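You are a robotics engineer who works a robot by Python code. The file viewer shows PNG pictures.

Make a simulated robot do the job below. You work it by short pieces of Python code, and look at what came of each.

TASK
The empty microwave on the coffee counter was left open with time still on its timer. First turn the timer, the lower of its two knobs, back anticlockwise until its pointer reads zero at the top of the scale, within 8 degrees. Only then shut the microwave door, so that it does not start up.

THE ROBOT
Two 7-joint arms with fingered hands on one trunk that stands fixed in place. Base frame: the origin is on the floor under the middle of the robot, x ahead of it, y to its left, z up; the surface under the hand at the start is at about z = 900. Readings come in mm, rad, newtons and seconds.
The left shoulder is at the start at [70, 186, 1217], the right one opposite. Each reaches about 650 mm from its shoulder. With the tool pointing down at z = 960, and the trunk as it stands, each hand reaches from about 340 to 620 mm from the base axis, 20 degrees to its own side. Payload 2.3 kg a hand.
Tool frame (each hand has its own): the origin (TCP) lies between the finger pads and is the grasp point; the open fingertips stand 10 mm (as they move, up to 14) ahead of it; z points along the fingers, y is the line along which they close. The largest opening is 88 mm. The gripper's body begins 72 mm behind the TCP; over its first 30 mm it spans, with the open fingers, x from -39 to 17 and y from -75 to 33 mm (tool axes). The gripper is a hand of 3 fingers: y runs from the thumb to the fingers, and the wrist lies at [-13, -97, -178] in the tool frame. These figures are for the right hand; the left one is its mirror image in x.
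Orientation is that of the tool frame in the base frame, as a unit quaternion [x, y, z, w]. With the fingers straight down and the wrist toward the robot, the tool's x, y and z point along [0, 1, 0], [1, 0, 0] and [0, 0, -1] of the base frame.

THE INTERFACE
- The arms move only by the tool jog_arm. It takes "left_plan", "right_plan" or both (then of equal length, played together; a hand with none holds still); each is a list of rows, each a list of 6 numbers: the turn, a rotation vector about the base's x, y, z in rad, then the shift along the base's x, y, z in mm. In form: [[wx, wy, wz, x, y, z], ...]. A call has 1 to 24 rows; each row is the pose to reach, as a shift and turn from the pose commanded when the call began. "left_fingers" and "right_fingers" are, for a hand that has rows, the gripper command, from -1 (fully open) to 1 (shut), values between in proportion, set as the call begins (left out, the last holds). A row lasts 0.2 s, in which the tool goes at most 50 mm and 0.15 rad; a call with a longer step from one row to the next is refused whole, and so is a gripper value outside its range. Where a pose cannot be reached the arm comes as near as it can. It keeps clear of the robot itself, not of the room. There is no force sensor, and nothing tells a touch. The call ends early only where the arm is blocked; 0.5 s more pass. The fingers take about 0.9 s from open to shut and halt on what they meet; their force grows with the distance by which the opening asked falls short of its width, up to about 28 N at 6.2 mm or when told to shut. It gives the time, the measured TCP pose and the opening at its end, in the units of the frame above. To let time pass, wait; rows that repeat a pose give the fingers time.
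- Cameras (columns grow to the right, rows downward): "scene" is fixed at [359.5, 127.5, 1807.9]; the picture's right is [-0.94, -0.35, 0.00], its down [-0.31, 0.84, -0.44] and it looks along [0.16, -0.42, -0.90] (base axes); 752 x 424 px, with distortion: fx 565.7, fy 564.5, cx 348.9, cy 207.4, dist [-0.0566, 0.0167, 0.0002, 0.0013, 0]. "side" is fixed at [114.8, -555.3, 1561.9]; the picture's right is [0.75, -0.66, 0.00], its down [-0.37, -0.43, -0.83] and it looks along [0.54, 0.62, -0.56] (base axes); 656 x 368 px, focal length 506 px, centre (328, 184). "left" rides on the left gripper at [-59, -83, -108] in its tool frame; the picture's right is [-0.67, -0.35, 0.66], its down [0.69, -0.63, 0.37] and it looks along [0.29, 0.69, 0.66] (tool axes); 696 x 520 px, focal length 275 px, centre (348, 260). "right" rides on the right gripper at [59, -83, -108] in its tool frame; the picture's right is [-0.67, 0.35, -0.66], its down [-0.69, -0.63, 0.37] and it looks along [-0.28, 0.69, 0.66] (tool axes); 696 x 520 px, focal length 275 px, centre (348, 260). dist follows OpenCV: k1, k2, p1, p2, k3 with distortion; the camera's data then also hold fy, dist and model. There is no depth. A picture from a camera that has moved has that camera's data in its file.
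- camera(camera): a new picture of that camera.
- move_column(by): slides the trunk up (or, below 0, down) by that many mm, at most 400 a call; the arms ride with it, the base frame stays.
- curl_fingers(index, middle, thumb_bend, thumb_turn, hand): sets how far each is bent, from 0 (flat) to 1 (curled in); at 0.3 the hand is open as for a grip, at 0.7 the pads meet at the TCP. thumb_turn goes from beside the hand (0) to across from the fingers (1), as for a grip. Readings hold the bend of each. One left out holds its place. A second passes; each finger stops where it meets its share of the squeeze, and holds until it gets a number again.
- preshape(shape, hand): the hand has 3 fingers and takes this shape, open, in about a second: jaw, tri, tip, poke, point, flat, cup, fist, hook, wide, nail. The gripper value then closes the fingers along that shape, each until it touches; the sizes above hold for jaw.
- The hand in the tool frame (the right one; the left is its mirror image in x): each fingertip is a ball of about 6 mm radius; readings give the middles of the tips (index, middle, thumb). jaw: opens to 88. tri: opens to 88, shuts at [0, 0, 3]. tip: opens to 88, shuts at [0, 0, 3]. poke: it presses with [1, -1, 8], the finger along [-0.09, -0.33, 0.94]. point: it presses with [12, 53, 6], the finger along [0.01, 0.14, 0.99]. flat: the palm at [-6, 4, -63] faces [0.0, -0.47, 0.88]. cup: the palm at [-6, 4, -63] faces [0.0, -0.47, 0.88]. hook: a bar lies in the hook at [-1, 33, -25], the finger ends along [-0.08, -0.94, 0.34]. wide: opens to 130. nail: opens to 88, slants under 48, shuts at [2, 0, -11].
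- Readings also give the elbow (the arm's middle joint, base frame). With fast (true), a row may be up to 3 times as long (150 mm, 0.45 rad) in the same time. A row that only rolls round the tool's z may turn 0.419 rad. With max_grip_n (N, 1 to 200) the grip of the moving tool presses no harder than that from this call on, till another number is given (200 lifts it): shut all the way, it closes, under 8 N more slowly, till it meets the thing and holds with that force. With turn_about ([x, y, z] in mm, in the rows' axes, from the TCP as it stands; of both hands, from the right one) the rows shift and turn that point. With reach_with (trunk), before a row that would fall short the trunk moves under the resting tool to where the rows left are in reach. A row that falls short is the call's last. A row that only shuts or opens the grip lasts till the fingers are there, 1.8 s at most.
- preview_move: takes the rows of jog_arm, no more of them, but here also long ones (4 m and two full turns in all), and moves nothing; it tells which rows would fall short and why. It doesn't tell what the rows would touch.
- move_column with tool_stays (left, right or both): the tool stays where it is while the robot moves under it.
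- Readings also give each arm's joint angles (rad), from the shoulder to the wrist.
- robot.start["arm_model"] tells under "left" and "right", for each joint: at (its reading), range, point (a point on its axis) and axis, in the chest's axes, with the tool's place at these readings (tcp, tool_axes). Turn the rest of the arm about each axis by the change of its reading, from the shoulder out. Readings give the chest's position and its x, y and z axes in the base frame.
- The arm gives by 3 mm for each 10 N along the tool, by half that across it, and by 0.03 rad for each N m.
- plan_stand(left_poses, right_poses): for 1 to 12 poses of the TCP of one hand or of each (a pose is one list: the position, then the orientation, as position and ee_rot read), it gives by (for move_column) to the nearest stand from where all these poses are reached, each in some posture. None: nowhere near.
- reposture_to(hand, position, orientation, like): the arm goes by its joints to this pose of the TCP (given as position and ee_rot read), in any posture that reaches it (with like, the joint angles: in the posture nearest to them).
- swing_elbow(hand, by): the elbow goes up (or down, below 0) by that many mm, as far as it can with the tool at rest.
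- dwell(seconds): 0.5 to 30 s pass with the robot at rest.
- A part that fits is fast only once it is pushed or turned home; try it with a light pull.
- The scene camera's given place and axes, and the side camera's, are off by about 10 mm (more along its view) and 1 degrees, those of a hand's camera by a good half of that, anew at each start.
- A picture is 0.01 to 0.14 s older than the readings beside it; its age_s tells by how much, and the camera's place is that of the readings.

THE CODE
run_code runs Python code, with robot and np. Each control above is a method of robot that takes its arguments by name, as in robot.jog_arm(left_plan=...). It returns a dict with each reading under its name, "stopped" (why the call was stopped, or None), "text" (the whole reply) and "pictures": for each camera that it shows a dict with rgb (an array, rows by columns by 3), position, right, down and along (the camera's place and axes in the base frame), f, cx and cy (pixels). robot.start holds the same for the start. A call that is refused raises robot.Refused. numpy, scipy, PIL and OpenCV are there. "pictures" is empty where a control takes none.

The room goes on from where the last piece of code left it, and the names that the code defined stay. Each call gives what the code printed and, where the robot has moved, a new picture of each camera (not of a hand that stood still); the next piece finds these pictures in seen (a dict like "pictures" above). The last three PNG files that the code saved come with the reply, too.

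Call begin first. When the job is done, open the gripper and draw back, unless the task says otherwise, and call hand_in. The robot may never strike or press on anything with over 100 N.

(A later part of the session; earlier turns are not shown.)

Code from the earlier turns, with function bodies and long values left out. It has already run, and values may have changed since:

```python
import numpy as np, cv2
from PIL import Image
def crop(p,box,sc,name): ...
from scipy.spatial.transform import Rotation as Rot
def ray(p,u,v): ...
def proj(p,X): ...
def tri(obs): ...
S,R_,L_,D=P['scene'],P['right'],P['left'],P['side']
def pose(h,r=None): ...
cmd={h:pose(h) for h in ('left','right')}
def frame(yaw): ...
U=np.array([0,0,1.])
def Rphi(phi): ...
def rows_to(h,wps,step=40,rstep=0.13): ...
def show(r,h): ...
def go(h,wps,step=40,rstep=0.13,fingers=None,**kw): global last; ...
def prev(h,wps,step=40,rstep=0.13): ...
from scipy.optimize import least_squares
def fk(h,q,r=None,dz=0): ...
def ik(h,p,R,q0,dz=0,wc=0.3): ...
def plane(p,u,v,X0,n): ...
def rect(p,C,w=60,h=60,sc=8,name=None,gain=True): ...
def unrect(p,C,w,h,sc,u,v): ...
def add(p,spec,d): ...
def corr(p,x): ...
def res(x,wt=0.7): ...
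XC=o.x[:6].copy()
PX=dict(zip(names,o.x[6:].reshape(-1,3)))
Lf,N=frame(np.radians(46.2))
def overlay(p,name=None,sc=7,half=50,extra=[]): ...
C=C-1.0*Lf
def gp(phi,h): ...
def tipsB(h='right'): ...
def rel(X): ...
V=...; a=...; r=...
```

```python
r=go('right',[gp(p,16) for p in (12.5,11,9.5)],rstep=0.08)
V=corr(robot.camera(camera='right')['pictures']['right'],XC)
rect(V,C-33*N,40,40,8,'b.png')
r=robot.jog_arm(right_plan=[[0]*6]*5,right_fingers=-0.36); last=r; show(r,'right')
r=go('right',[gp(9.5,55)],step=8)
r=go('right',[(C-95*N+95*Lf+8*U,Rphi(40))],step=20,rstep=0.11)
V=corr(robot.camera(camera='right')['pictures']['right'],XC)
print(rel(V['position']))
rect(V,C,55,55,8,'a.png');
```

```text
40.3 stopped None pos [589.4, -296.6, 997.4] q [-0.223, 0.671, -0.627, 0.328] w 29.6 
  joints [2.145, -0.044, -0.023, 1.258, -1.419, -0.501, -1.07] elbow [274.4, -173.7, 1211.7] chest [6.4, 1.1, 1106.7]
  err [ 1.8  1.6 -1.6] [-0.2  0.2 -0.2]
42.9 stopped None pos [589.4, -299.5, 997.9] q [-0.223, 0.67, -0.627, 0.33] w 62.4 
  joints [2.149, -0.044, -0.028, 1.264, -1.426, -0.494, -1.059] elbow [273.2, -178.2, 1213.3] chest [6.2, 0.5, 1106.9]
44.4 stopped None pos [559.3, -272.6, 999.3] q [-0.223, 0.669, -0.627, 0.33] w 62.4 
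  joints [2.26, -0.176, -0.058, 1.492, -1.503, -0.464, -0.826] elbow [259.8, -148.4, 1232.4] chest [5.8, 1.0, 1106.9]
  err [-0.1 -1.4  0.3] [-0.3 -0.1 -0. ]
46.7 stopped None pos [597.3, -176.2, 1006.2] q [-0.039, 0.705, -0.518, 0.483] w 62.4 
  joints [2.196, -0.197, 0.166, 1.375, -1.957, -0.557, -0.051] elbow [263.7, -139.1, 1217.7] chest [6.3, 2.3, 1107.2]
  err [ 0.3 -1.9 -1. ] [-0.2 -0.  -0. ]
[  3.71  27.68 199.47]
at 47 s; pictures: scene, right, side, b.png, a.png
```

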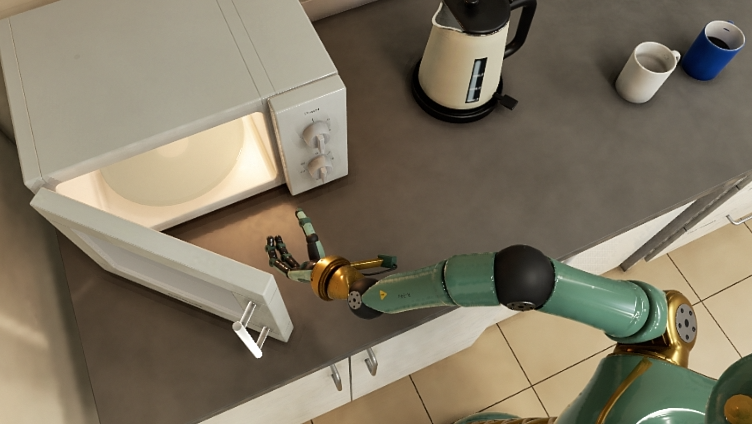

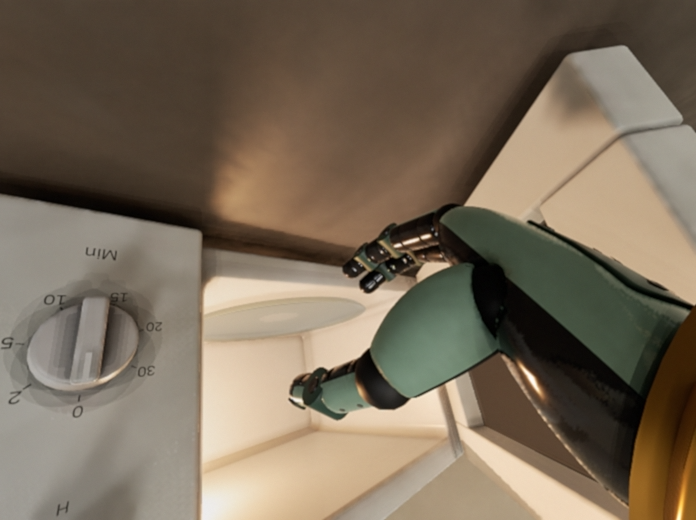

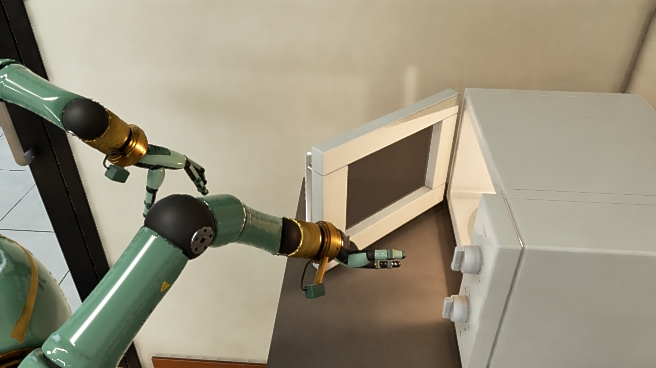

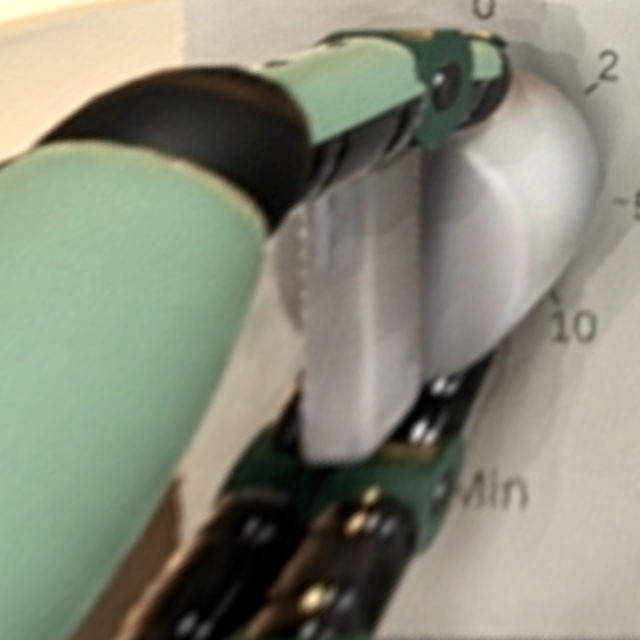

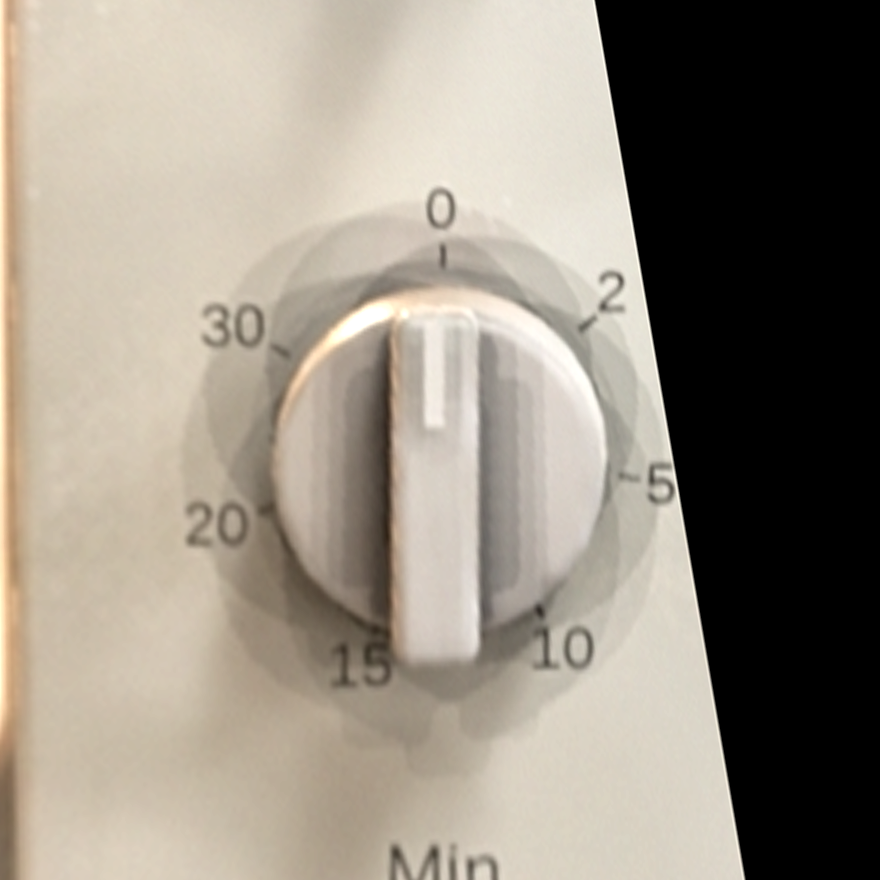

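```python
V5=V
def Rdir(yawd,phi,pitch=0):
    y_=np.radians(yawd); pt=np.radians(pitch)
    z=np.array([np.cos(y_)*np.cos(pt),np.sin(y_)*np.cos(pt),-np.sin(pt)]); l=np.array([-np.sin(y_),np.cos(y_),0]); u=np.cross(z,l)
    a=np.radians(phi); y=-np.cos(a)*u+np.sin(a)*l
    return Rot.from_matrix(np.c_[np.cross(y,z),y,z])
r=go('left',[(cmd['left'][0]+[-30,170,0],cmd['left'][1])],step=25)
r=go('right',[([480,-200,1020],Rdir(-35,35))],step=20,rstep=0.1)
r=robot.move_column(by=110); last=r; show(r,'right'); print(r['left_position'])
cmd['left']=pose('left'); cmd['right']=pose('right')
V6=corr(robot.camera(camera='right')['pictures']['right'],XC)
prev('right',[([450,-80,1130],Rdir(-5,30))])
prev('right',[([450,-80,1130],Rdir(-5,30)),([470,40,1130],Rdir(-5,30))])
```

```text
48.6 stopped None pos [338.5, 284.8, 1067.8] q [0.707, 0.708, -0.001, 0.0] w 87.4 
  joints [2.763, 1.484, 1.054, 2.192, 1.623, 1.566, -2.445] elbow [94.6, 411.5, 1135.7] chest [5.6, 3.5, 1106.1]
  err [0.3 2.  1.2] [-0.1  0.1  0. ]
51.1 stopped None pos [482.0, -201.3, 1018.1] q [-0.122, 0.696, -0.501, 0.499] w 62.4 
  joints [2.587, 0.01, 0.243, 2.197, -2.515, -0.77, 0.323] elbow [209.8, -184.1, 1289.6] chest [4.1, 1.7, 1106.3]
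  err [ 2.  -1.3 -1.9] [-0.1 -0.  -0.2]
53.0 stopped None pos [483.0, -200.6, 1127.5] q [-0.122, 0.696, -0.501, 0.499] w 62.4 
  joints [2.583, 0.017, 0.244, 2.197, -2.517, -0.773, 0.318] elbow [208.4, -184.7, 1397.5] chest [4.6, 3.6, 1215.9]
[338.3, 283.8, 1175.2]
every row is in reach
right fingertips at the last pose, as now bent (base frame): [[454.0, -67.0, 1097.0], [455.0, -54.0, 1105.0], [450.0, -99.0, 1163.0]]
every row is in reach
right fingertips at the last pose, as now bent (base frame): [[474.0, 53.0, 1097.0], [475.0, 66.0, 1105.0], [470.0, 21.0, 1163.0]]
at 53 s; pictures: scene, right, left, side
```

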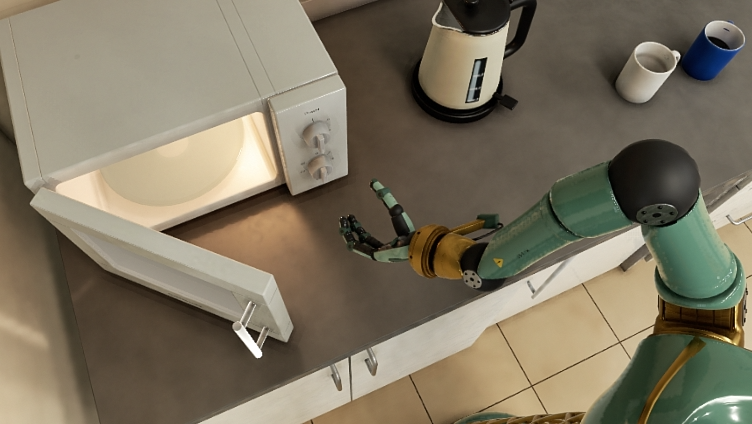

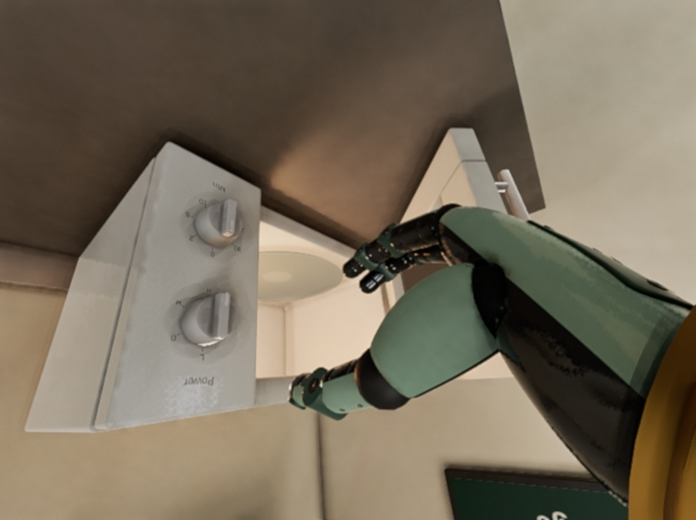

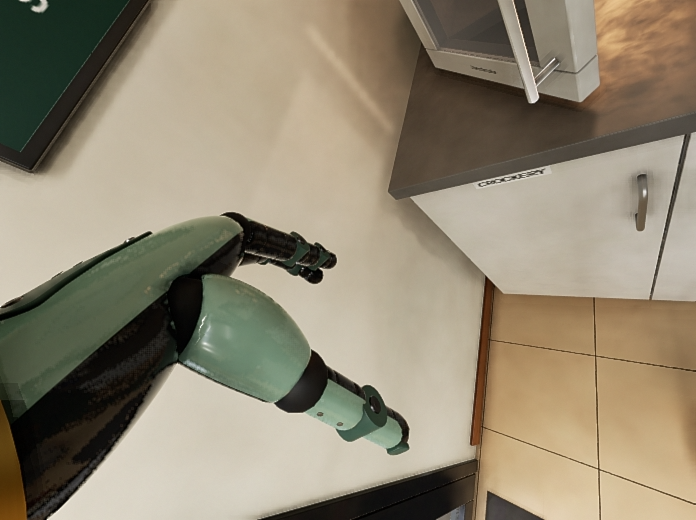

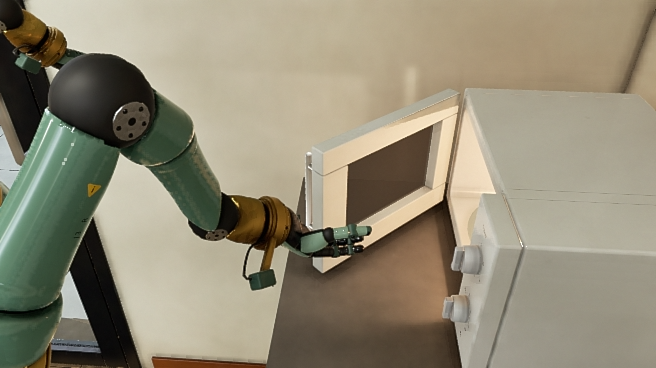

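```python
H=np.array([877,-40,0.])
def dn(t):
    t=np.radians(t); return np.array([-np.cos(t),-np.sin(t),0]),np.array([-np.sin(t),np.cos(t),0])
def test(name,along,off,z,tip,Rf,dz=0):
    print(name); q=np.array(last['right_joint angles'])
    for t in (46,35,23,10,0,-5):
        d,n=dn(t); R=Rf(t); p=H+along*d+off*n+z*U-R.apply(tip)
        q,e=ik('right',p,R,q,dz); pts=fk('right',q,dz=dz)[2]
        print('  ',t,q,round(e,1),'elbow',pts[3].round(),'wrist',pts[5].round())
test('fingertips on face',305,13,1150,[0,0,9],lambda t:Rdir(-30,30,10))
test('point on face',305,13,1150,[12,53,6],lambda t:Rdir(-30,30,10))
test('point on face 2',305,13,1150,[12,53,6],lambda t:Rdir(-35,10,0))
test('fist on handle',311,58,1060,[0,15,-10],lambda t:Rdir(-40,50,0),-50)
test('grip handle',311,52,1070,[0,0,0],lambda t:Rdir(-35,90,0),-50)
test('grip handle pitched',311,52,1070,[0,0,0],lambda t:Rdir(-35,90,30),0)
```

```text
fingertips on face
   46 [ 1.97 -0.21 -0.74  0.77 -2.09  0.58  0.33] 0.0 elbow [ 286. -147. 1289.] wrist [ 491. -199. 1271.]
   35 [ 2.24 -0.31 -0.38  1.2  -2.31  0.32  0.35] 0.0 elbow [ 256. -117. 1336.] wrist [ 455. -153. 1271.]
   23 [ 2.39 -0.4  -0.15  1.37 -2.86  0.21  0.91] 0.2 elbow [ 232.  -93. 1355.] wrist [ 427.  -96. 1271.]
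   10 [ 2.48 -0.4   0.02  1.44 -2.86  0.19  0.91] 29.0 elbow [ 218.  -90. 1368.] wrist [ 409.  -67. 1278.]
   0 [ 2.48 -0.4   0.11  1.39 -2.86  0.2   0.91] 51.5 elbow [ 217.  -88. 1367.] wrist [ 406.  -44. 1280.]
   -5 [ 2.46 -0.4   0.15  1.34 -2.86  0.21  0.91] 63.0 elbow [ 220.  -87. 1364.] wrist [ 408.  -33. 1281.]
point on face
   46 [ 1.89 -0.13 -1.24  0.49 -1.76  0.88  0.43] 0.0 elbow [ 291. -171. 1282.] wrist [ 494. -219. 1322.]
   35 [ 2.28 -0.29 -0.51  1.08 -2.31  0.53  0.37] 0.0 elbow [ 252. -125. 1346.] wrist [ 458. -172. 1322.]
   23 [ 2.46 -0.4  -0.28  1.29 -2.56  0.4   0.63] 0.0 elbow [ 222.  -96. 1367.] wrist [ 429. -115. 1322.]
   10 [ 2.55 -0.4  -0.05  1.33 -2.86  0.38  0.91] 18.4 elbow [ 207.  -91. 1379.] wrist [ 412.  -72. 1327.]
   0 [ 2.56 -0.4   0.04  1.29 -2.86  0.4   0.93] 41.0 elbow [ 205.  -89. 1379.] wrist [ 408.  -50. 1330.]
   -5 [ 2.54 -0.4   0.08  1.23 -2.86  0.41  0.93] 52.6 elbow [ 208.  -88. 1376.] wrist [ 410.  -39. 1331.]
point on face 2
   46 [ 1.86 -0.02  0.54  0.22 -1.13 -0.92 -2.12] 0.8 elbow [ 295. -163. 1262.] wrist [ 503. -147. 1301.]
   35 [ 2.12  0.09  0.7   0.92 -1.56 -0.98 -1.58] 0.0 elbow [ 275. -186. 1321.] wrist [ 468. -100. 1302.]
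   23 [ 2.12  0.05  0.92  1.06 -1.74 -1.19 -1.41] 0.0 elbow [ 274. -174. 1324.] wrist [ 440.  -43. 1302.]
   10 [ 2.05 -0.14  1.06  0.9  -1.78 -1.34 -1.39] 0.0 elbow [ 274. -128. 1309.] wrist [ 423.   24. 1302.]
   0 [ 1.82 -0.4   1.55  0.45 -2.27 -1.47 -1.61] 2.5 elbow [ 266.  -69. 1265.] wrist [ 418.   75. 1301.]
   -5 [ 1.81 -0.4   1.57  0.52 -2.3  -1.47 -1.56] 16.7 elbow [ 266.  -69. 1264.] wrist [ 408.   86. 1298.]
fist on handle
   46 [ 2.07  0.33  0.49  1.36 -2.54 -0.61 -0.04] 0.0 elbow [ 274. -243. 1253.] wrist [ 441. -175. 1142.]
   35 [ 2.11  0.27  0.59  1.56 -2.5  -0.84 -0.01] 0.0 elbow [ 273. -228. 1264.] wrist [ 411. -122. 1142.]
   23 [ 2.09  0.12  0.7   1.58 -2.39 -1.   -0.01] 0.0 elbow [ 278. -191. 1265.] wrist [ 390.  -60. 1142.]
   10 [ 1.98 -0.06  0.88  1.4  -2.3  -1.14 -0.13] 0.0 elbow [ 285. -148. 1242.] wrist [ 382.   12. 1142.]
   0 [ 1.83 -0.24  1.02  1.07 -2.3  -1.19 -0.32] 0.0 elbow [ 284. -106. 1209.] wrist [ 388.   66. 1142.]
   -5 [ 1.73 -0.38  1.08  0.78 -2.31 -1.16 -0.46] 0.0 elbow [ 275.  -77. 1187.] wrist [ 394.   93. 1142.]
grip handle
   46 [ 1.8  -0.4  -0.65  1.36 -2.86 -0.97  2.14] 19.0 elbow [ 285. -103. 1197.] wrist [ 428. -190. 1066.]
   35 [ 2.05 -0.4  -0.25  1.62 -2.86 -1.07  1.85] 11.3 elbow [ 269.  -96. 1245.] wrist [ 393. -140. 1078.]
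   23 [ 2.15 -0.25  0.15  1.72 -2.86 -1.17  1.47] 0.0 elbow [ 268. -120. 1267.] wrist [ 369.  -91. 1083.]
   10 [ 2.01 -0.15  0.56  1.59 -2.81 -1.28  1.  ] 0.0 elbow [ 282. -134. 1244.] wrist [ 360.  -20. 1083.]
   0 [ 1.88 -0.25  0.72  1.34 -2.77 -1.25  0.8 ] 0.0 elbow [ 284. -110. 1216.] wrist [ 365.   35. 1083.]
   -5 [ 1.8  -0.32  0.77  1.15 -2.76 -1.21  0.69] 0.0 elbow [ 281.  -93. 1197.] wrist [ 370.   62. 1083.]
grip handle pitched
   46 [ 1.58  0.71  1.34  1.27 -2.57 -0.47 -0.02] 0.0 elbow [ 259. -311. 1213.] wrist [ 447. -222. 1170.]
   35 [ 1.6   0.69  1.33  1.54 -2.74 -0.72  0.21] 0.0 elbow [ 261. -308. 1216.] wrist [ 416. -170. 1170.]
   23 [ 1.79  0.48  1.06  1.64 -2.76 -0.87  0.55] 0.0 elbow [ 280. -268. 1252.] wrist [ 394. -108. 1170.]
   10 [ 1.89  0.16  0.92  1.54 -2.62 -0.93  0.74] 0.0 elbow [ 292. -198. 1274.] wrist [ 385.  -37. 1170.]
   0 [ 1.86 -0.07  0.92  1.3  -2.49 -0.92  0.7 ] 0.0 elbow [ 292. -145. 1266.] wrist [ 390.   17. 1170.]
   -5 [ 1.78 -0.17  0.98  1.12 -2.44 -0.91  0.59] 0.0 elbow [ 290. -122. 1250.] wrist [ 395.   44. 1170.]
at 53 s; pictures: none, as the robot has not moved
```

```python
W1=([450,-70,1110],Rdir(-25,75,25)); W2=([480,70,1110],Rdir(-35,90,30))
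prev('right',[W1,W2])
r=go('right',[W1],step=20,rstep=0.09)
V7=corr(robot.camera(camera='right')['pictures']['right'],XC)
Image.fromarray(V7['rgb']).save('a.png')
```

```text
every row is in reach
right fingertips at the last pose, as now bent (base frame): [[501.0, 99.0, 1104.0], [507.0, 94.0, 1117.0], [460.0, 38.0, 1109.0]]
55.2 stopped None pos [449.8, -70.1, 1111.6] q [0.075, 0.84, -0.185, 0.505] w 62.4 
  joints [2.431, 0.272, 0.693, 2.286, -2.63, -0.909, 0.812] elbow [230.2, -232.9, 1373.8] chest [4.4, 3.6, 1215.9]
  err [-0.2 -0.1  1.6] [-0.  -0.  -0.2]
at 55 s; pictures: scene, right, side, a.png
```

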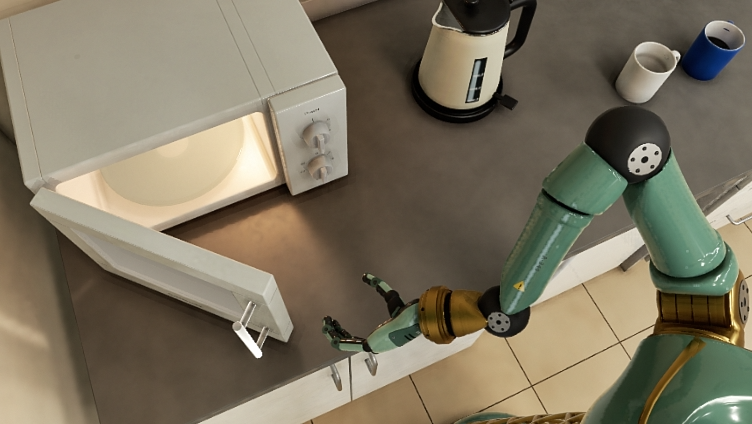

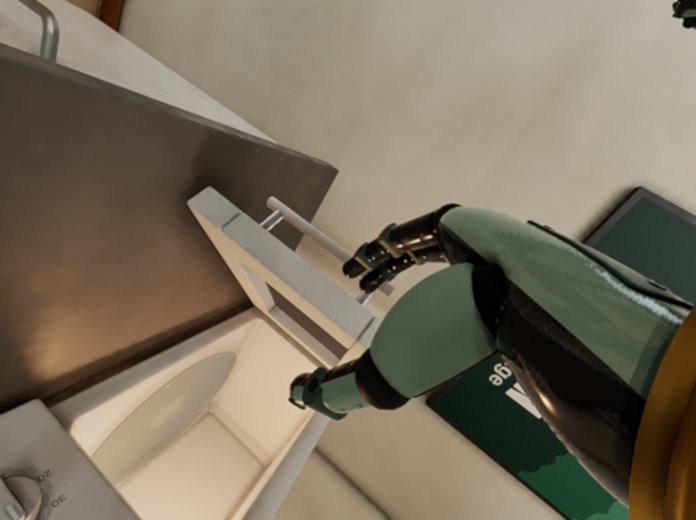

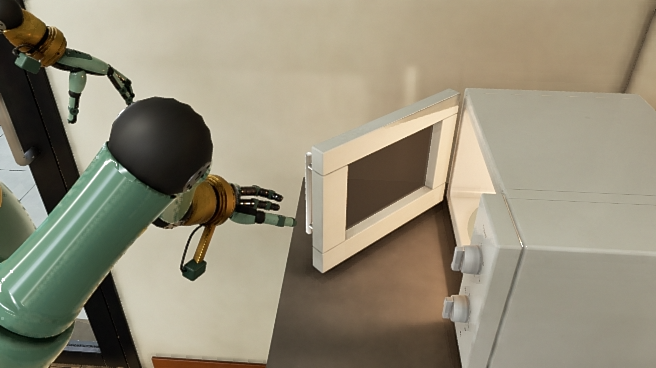

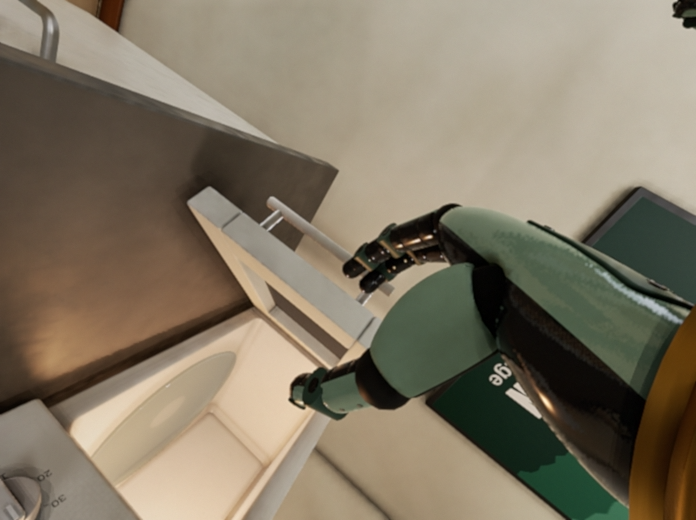

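```python
r=go('right',[([460,20,1110],Rdir(-30,85,28)),([500,85,1100],Rdir(-35,90,30))],step=20,rstep=0.09)
V8=corr(robot.camera(camera='right')['pictures']['right'],XC)
crop(V7,(170,160,420,380),4,'a.png')
crop(V8,(60,200,420,520),3,'b.png')
```

```text
57.6 stopped None pos [499.8, 85.8, 1099.5] q [0.261, 0.825, -0.154, 0.476] w 62.4 
  joints [2.026, -0.332, 0.988, 1.37, -2.248, -1.121, 0.764] elbow [263.5, -93.8, 1301.4] chest [5.4, 5.9, 1217.8]
  err [-0.2  0.8 -0.5] [-0.3  0.1 -0.3]
at 58 s; pictures: scene, right, side, a.png, b.png
```

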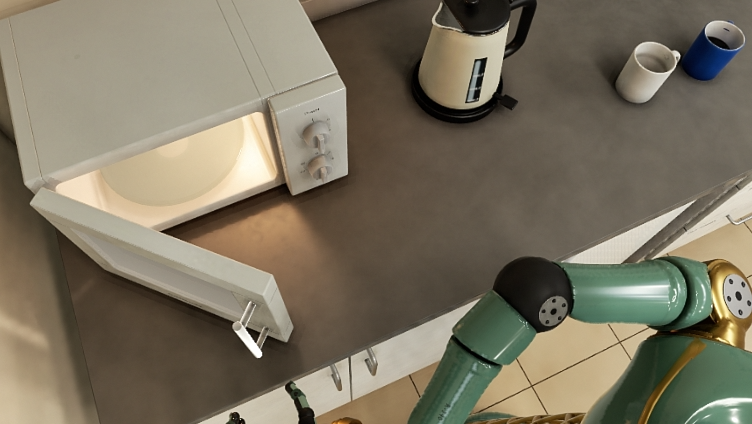

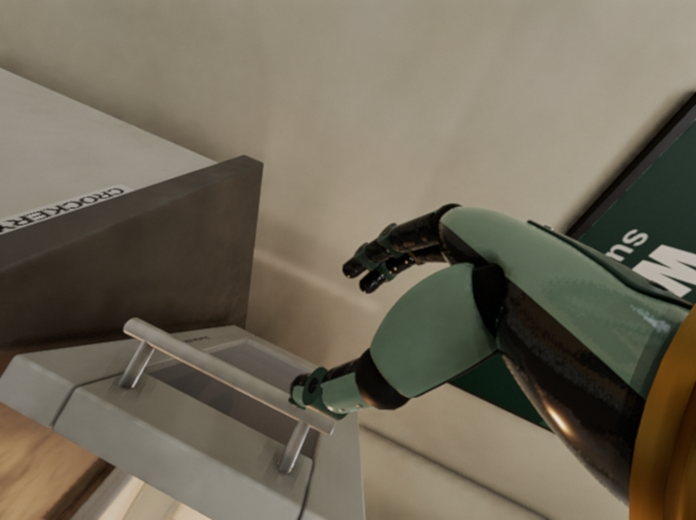

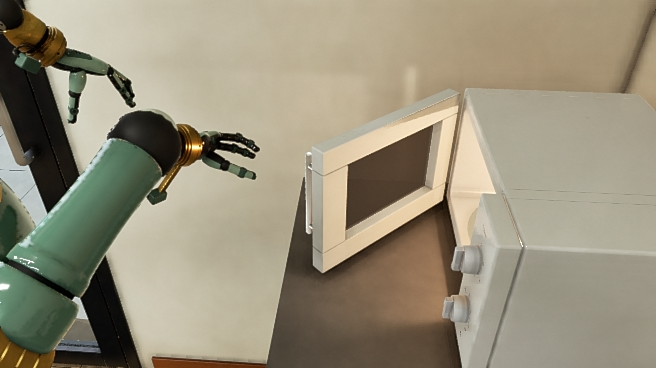

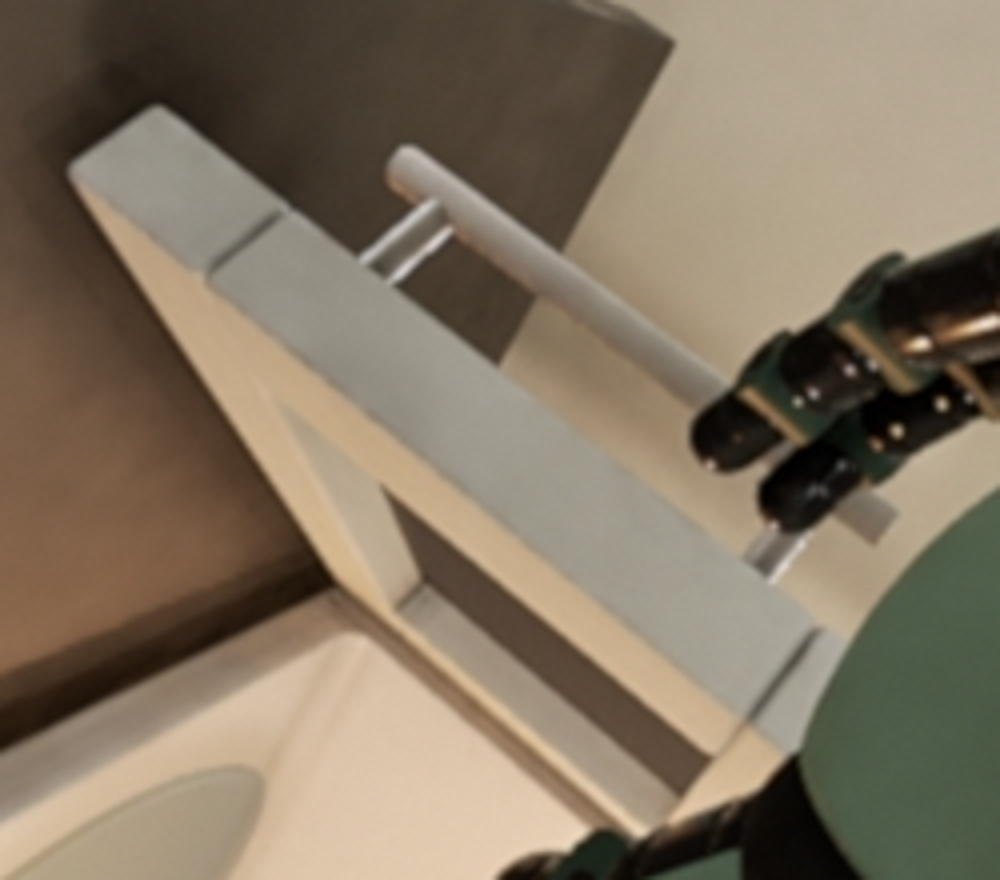

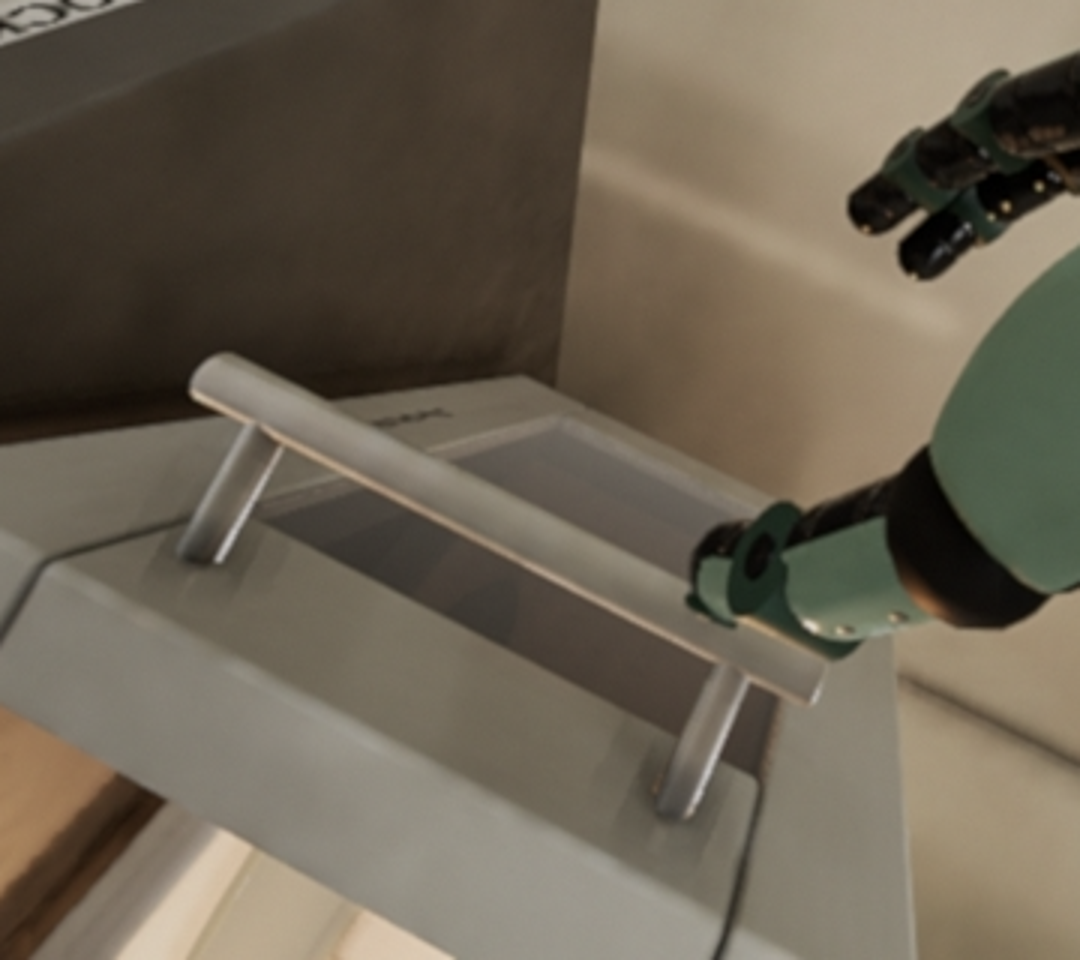

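```python
a7=lambda u,v:(V7,170+u/4,160+v/4); a8=lambda u,v:(V8,60+u/3,200+v/3)
hb=tri([a7(402,168),a8(208,378),(V6,503,173)]); ht=tri([a7(888,528),a8(818,682)])
print('handle bot',hb,'top',ht)
dbo=tri([a7(158,102),(V8,15,356),(V6,472,128),(V5,626,45)]); print('door bot out',dbo)
dbi=tri([a7(67,172),(V6,449,128),(V5,566,54)]); print('door bot in',dbi)
print('seam low out',tri([a7(286,208),a8(42,565),(V6,485,159),(V5,685,123)]))
print('seam high out',tri([a7(818,628),a8(724,928)]))
print('post foot low',plane(*a8(200,550),dbo[0],np.array([0,1.,0])))
# fixed cameras re-fitted to the points known from the hand camera
known={'BL':PX['BL'],'BR':PX['BR'],'TL':PX['TL'],'TR':PX['BR']+[0,0,251],'hb':hb[0],'ht':ht[0],'dbo':dbo[0],'dbi':dbi[0],'dto':dbo[0]+[0,0,253],'dti':dbi[0]+[0,0,253]}
So={'BL':(293.1,195.7),'BR':(347.9,174.3),'TL':(276.4,113.3),'TR':(345.7,87.9),'hb':(258,355),'ht':(237,326),'dbo':(287,342),'dbi':(293,326),'dto':(264,293),'dti':(273,275)}
Do={'TL':(482,194),'TR':(497,247),'ht':(309,154),'dto':(312,148),'dti':(323,152),'dbi':(323,273),'hb':(309,233)}
def fitcam(p,ob):
    f=lambda x:np.r_[np.concatenate([proj(corr(p,x),known[k])-uv for k,uv in ob.items()]),x[:3]/0.017,x[3:]/10]
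    o=least_squares(f,np.zeros(6)); print(np.degrees(o.x[:3]),o.x[3:],o.fun[:-6]); return o.x
XS=fitcam(S,So); XD=fitcam(D,Do); Sc=corr(S,XS); Dc=corr(D,XD)
print('hinge top out',tri([(Sc,30,204),(Dc,448,89)]),plane(Sc,30,204,[0,0,1168],U))
print('hinge top in',tri([(Sc,42,187),(Dc,459,93)]),plane(Sc,42,187,[0,0,1168],U))
print('hinge bot out',plane(*a8(522,376),[0,0,915],U))
print('body top front left',plane(Sc,23,184,[0,0,1168],U),plane(Sc,268,98,[0,0,1168],U),plane(Sc,338,73,[0,0,1168],U))
crop(S,(0,150,110,260),8,'a.png'); crop(D,(420,70,500,130),10,'b.png')
```

```text
handle bot (array([566.9,  10.6, 958. ]), [1.8, 0.5, 2.3]) top (array([ 566.4,   13.1, 1126.5]), [0.2, 0.2])
door bot out (array([542. , -28.2, 915.4]), [2.1, 2.2, 2.2, 2.5])
door bot in (array([541.5, -56.6, 915.9]), [3.1, 1.3, 2.2])
seam low out (array([541.8, -28.3, 961.9]), [2.0, 2.3, 2.6, 2.0])
seam high out (array([ 543.9,  -27. , 1126.7]), [0.5, 0.5])
post foot low [574.21 -28.2  974.64]
[-0.03 -0.82 -0.62] [-6.28 -8.1  -3.83] [-0.17  0.79 -0.09 -0.08 -0.53  0.7   0.45 -0.56 -0.1  -1.3  -0.48  1.11 -0.53  0.39  0.9   0.14 -0.42  0.9   0.86 -2.06]
[-0.02 -0.12 -0.9 ] [ 2.95 -0.21 -2.58] [-1.98 -0.31  1.19  0.25 -0.88 -0.2   0.16 -1.64  0.7   1.48 -0.28  1.36  1.12 -1.  ]
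hinge top out (array([ 879.5,  -24.9, 1169.8]), [0.4, 0.4]) [ 881.46  -25.61 1168.  ]
hinge top in (array([ 878.2,  -51.7, 1171.3]), [0.4, 0.4]) [ 881.37  -52.85 1168.  ]
hinge bot out [901.53 -31.91 915.  ]
body top front left [ 908.74  -47.22 1168.  ] [ 660.22 -292.59 1168.  ] [ 584.22 -370.06 1168.  ]
at 58 s; pictures: a.png, b.png
```

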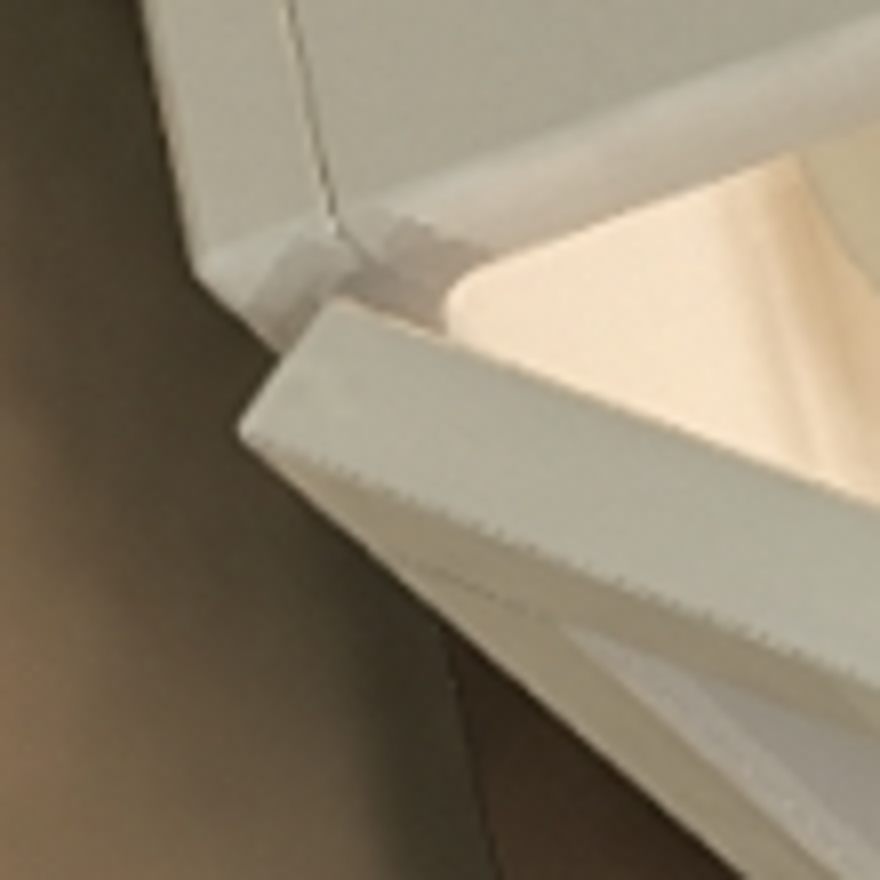

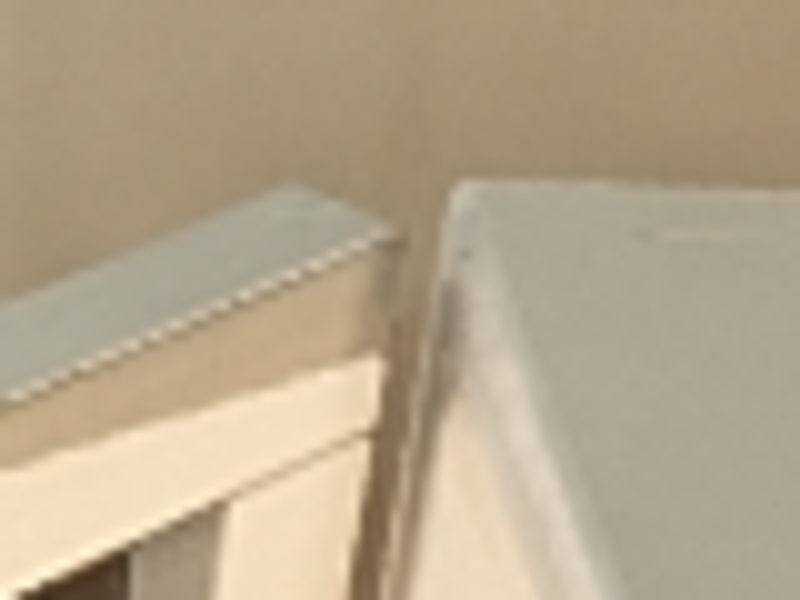

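```python
H=np.array([879,-32,0.]); HB=np.array([566.5,12,1055.])
def hp(t): return H+Rot.from_rotvec([0,0,np.radians(t)]).apply(HB-H)
def dp(t,back=0):
    yw=-41+8*min(t,46)/46; R=Rdir(yw,90,30); f=np.array([np.cos(np.radians(yw)),np.sin(np.radians(yw)),0])
    return (hp(t)+(4-back)*f,R)
prev('right',[dp(0,50),dp(0)]+[dp(t) for t in (8,16,24,32,40,46,48)],60,0.15)
r=go('right',[dp(0,45)],step=12,rstep=0.06,fingers=0.0)
V=corr(robot.camera(camera='right')['pictures']['right'],XC)
def marks(V,pts,name,box=(150,150,500,480),sc=3):
    im=np.array(Image.fromarray(V['rgb']).crop(box).resize(((box[2]-box[0])*sc,(box[3]-box[1])*sc),Image.BICUBIC))
    for X in pts:
        u=(proj(V,X)-box[:2])*sc; cv2.circle(im,(int(u[0]),int(u[1])),3,(255,0,0),-1)
    Image.fromarray(im).save(name)
marks(V,[hp(0)*[1,1,0]+[0,0,z] for z in np.linspace(958,1126,8)]+list(tipsB()),'a.png',(100,150,500,480)); print(tipsB())
```

```text
every row is in reach
right fingertips at the last pose, as now bent (base frame): [[660.0, -208.0, 1049.0], [666.0, -212.0, 1062.0], [622.0, -270.0, 1054.0]]
59.5 stopped None pos [535.7, 37.7, 1055.0] q [0.302, 0.81, -0.177, 0.47] w 43.3 
  joints [1.883, -0.293, 0.836, 1.269, -2.332, -1.07, 0.843] elbow [278.0, -105.7, 1271.2] chest [5.5, 5.4, 1217.7]
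  err [ 0.1 -1.2  0. ] [-0.3 -0.1  0. ]
[[ 554.26   58.65 1049.13]
 [ 560.29   53.72 1062.18]
 [ 519.16   14.84 1054.23]]
at 59 s; pictures: scene, right, side, a.png
```

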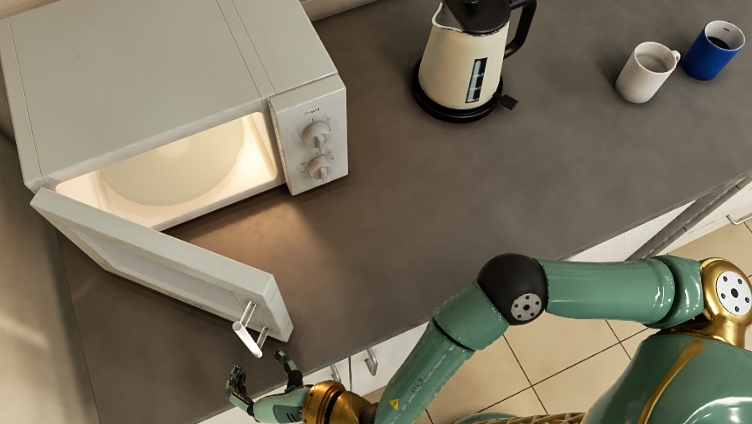

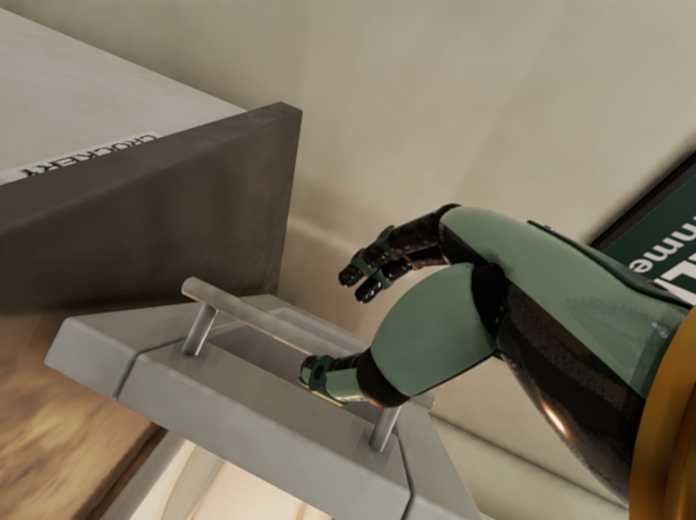

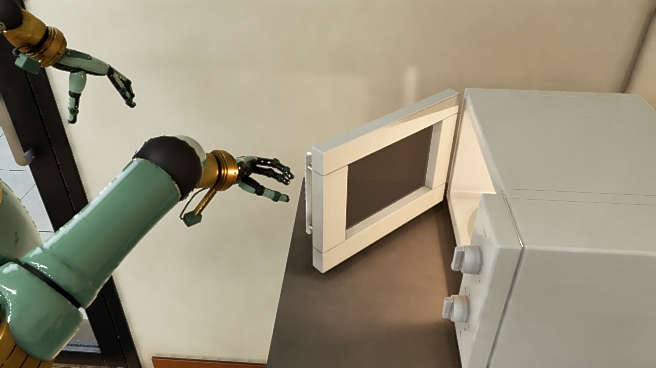

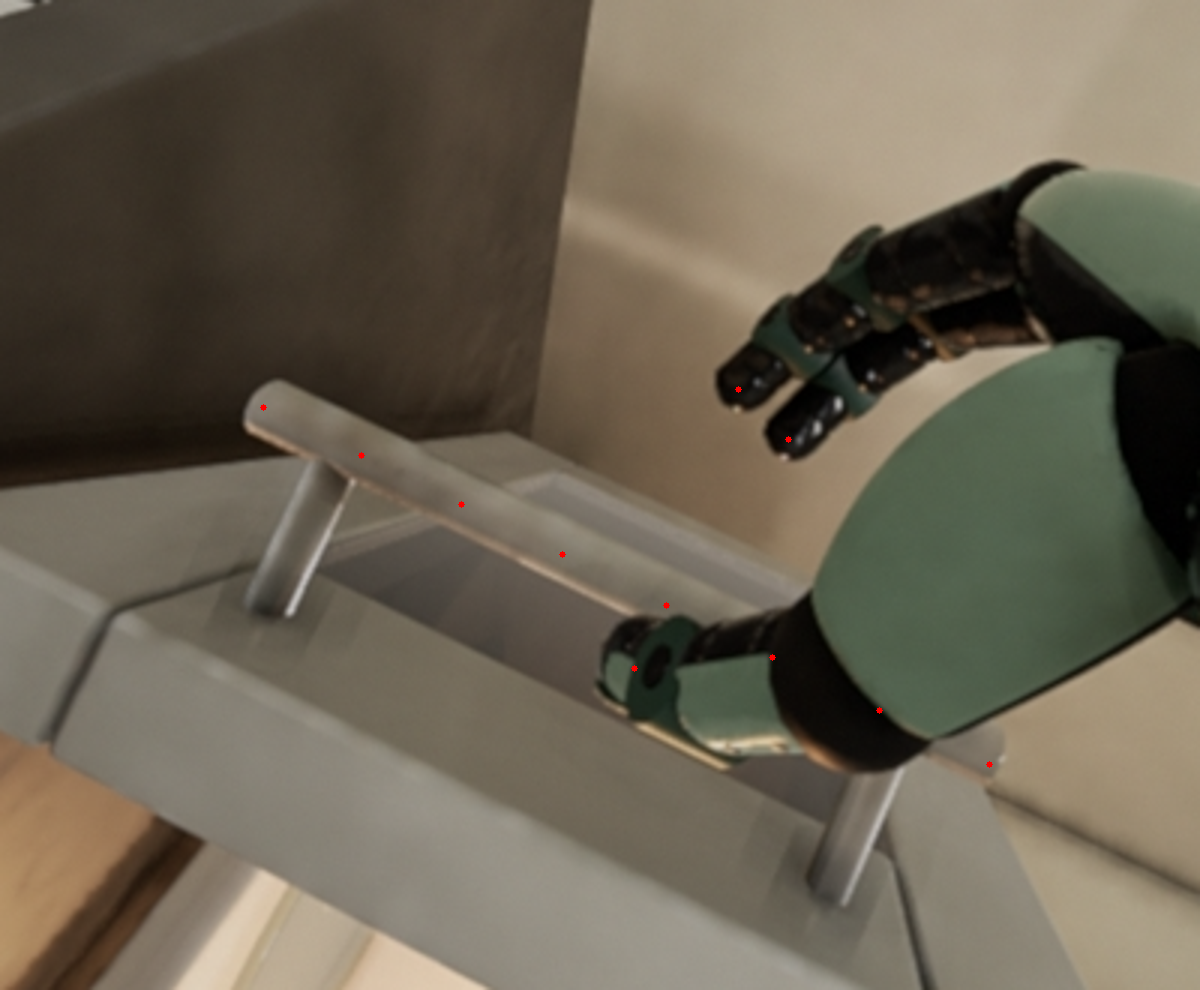

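```python
r=go('right',[dp(0,30)],step=4,fingers=0.22)
r=go('right',[dp(0,0)],step=5); print(tipsB())
V=corr(robot.camera(camera='right')['pictures']['right'],XC)
marks(V,[hp(0)*[1,1,0]+[0,0,z] for z in np.linspace(958,1126,8)]+list(tipsB()),'a.png',(100,150,500,480))
r=robot.jog_arm(right_plan=[[0]*6]*5,right_fingers=1,max_grip_n=14); last=r; show(r,'right'); print(r['right_fingertips'])
```

```text
61.2 stopped None pos [548.4, 29.1, 1056.9] q [0.302, 0.81, -0.177, 0.47] w 33.6 
  joints [1.876, -0.269, 0.817, 1.243, -2.34, -1.025, 0.827] elbow [280.4, -107.3, 1268.9] chest [6.4, 4.0, 1219.1]
  err [1.5 0.  1.9] [-0.3 -0.1  0. ]
62.7 stopped None pos [570.0, 9.5, 1056.3] q [0.302, 0.81, -0.177, 0.47] w 33.6 
  joints [1.843, -0.201, 0.817, 1.192, -2.379, -0.956, 0.777] elbow [287.7, -125.6, 1263.6] chest [6.8, 3.5, 1219.1]
  err [0.5 0.1 1.3] [-0.3 -0.1  0. ]
[[ 584.94   26.96 1049.66]
 [ 590.67   21.78 1064.02]
 [ 555.99   -9.86 1054.24]]
65.2 stopped None pos [570.2, 9.6, 1056.3] q [0.303, 0.81, -0.177, 0.471] w 5.5 
  joints [1.847, -0.201, 0.817, 1.197, -2.382, -0.96, 0.782] elbow [288.4, -124.7, 1264.5] chest [7.9, 4.4, 1217.5]
[[5.0, 10.1, 3.1], [-9.0, 2.5, 2.2], [0.4, -5.8, 1.7]]
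at 65 s; pictures: scene, right, side, a.png
```

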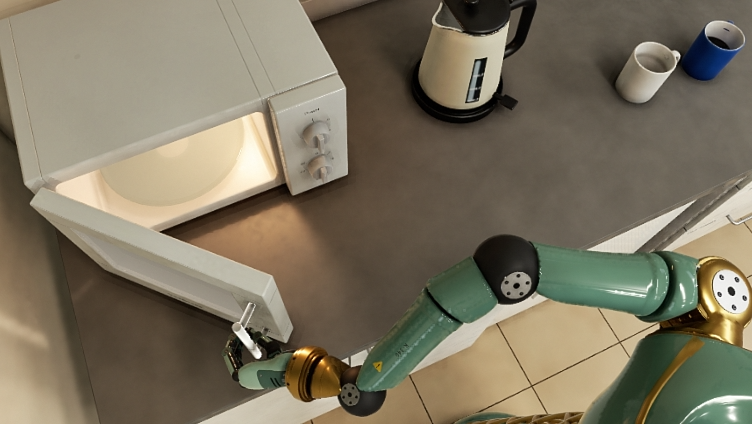

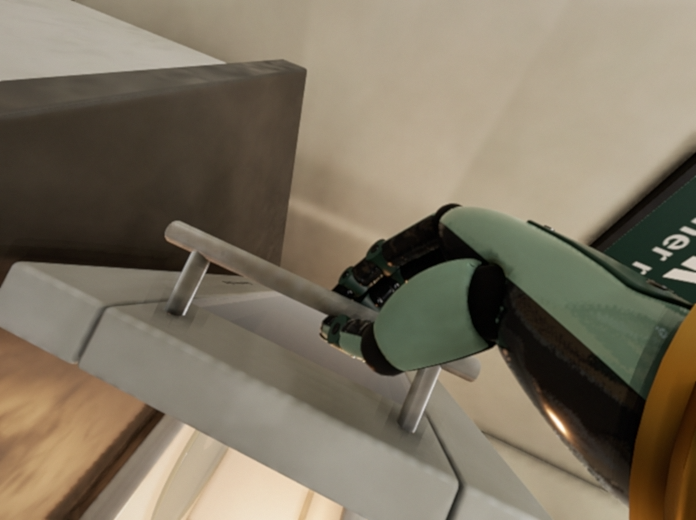

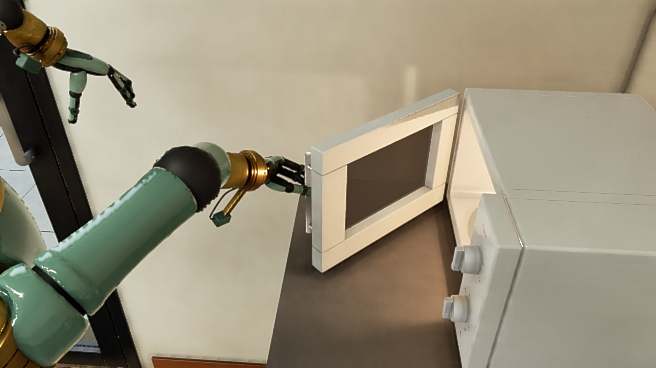

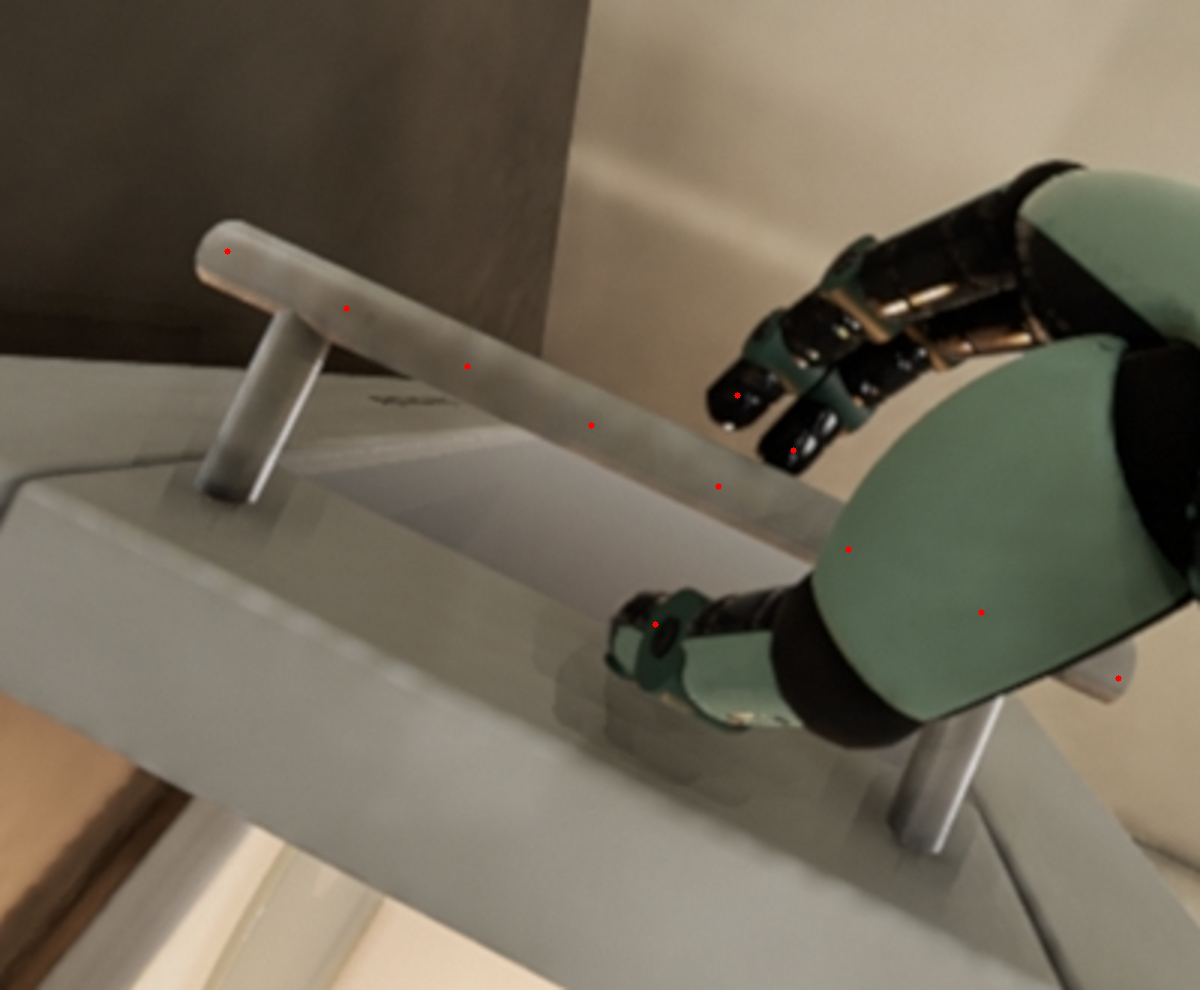

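```python
r=go('right',[dp(t) for t in (0.7,2,3.5,5,6.5,8,9.5,11,12.5,14,15.5,17,18.3,19.3,20)]); print(r['right_fingertips'])
V=corr(robot.camera(camera='right')['pictures']['right'],XC)
marks(V,[hp(20)*[1,1,0]+[0,0,z] for z in np.linspace(958,1126,8)]+list(tipsB()),'a.png',(100,150,500,480))
```

```text
68.7 stopped None pos [576.8, -99.3, 1055.7] q [0.278, 0.819, -0.161, 0.476] w 3.1 
  joints [1.977, 0.208, 0.689, 1.6, -2.723, -0.846, 0.974] elbow [287.4, -214.6, 1292.0] chest [10.6, 4.2, 1217.7]
  err [3.3 0.7 0.7] [-0.1 -0.3  0.1]
[[6.0, 10.1, 3.1], [-8.9, -0.3, 0.6], [0.9, -2.4, 0.9]]
at 69 s; pictures: scene, right, side, a.png
```

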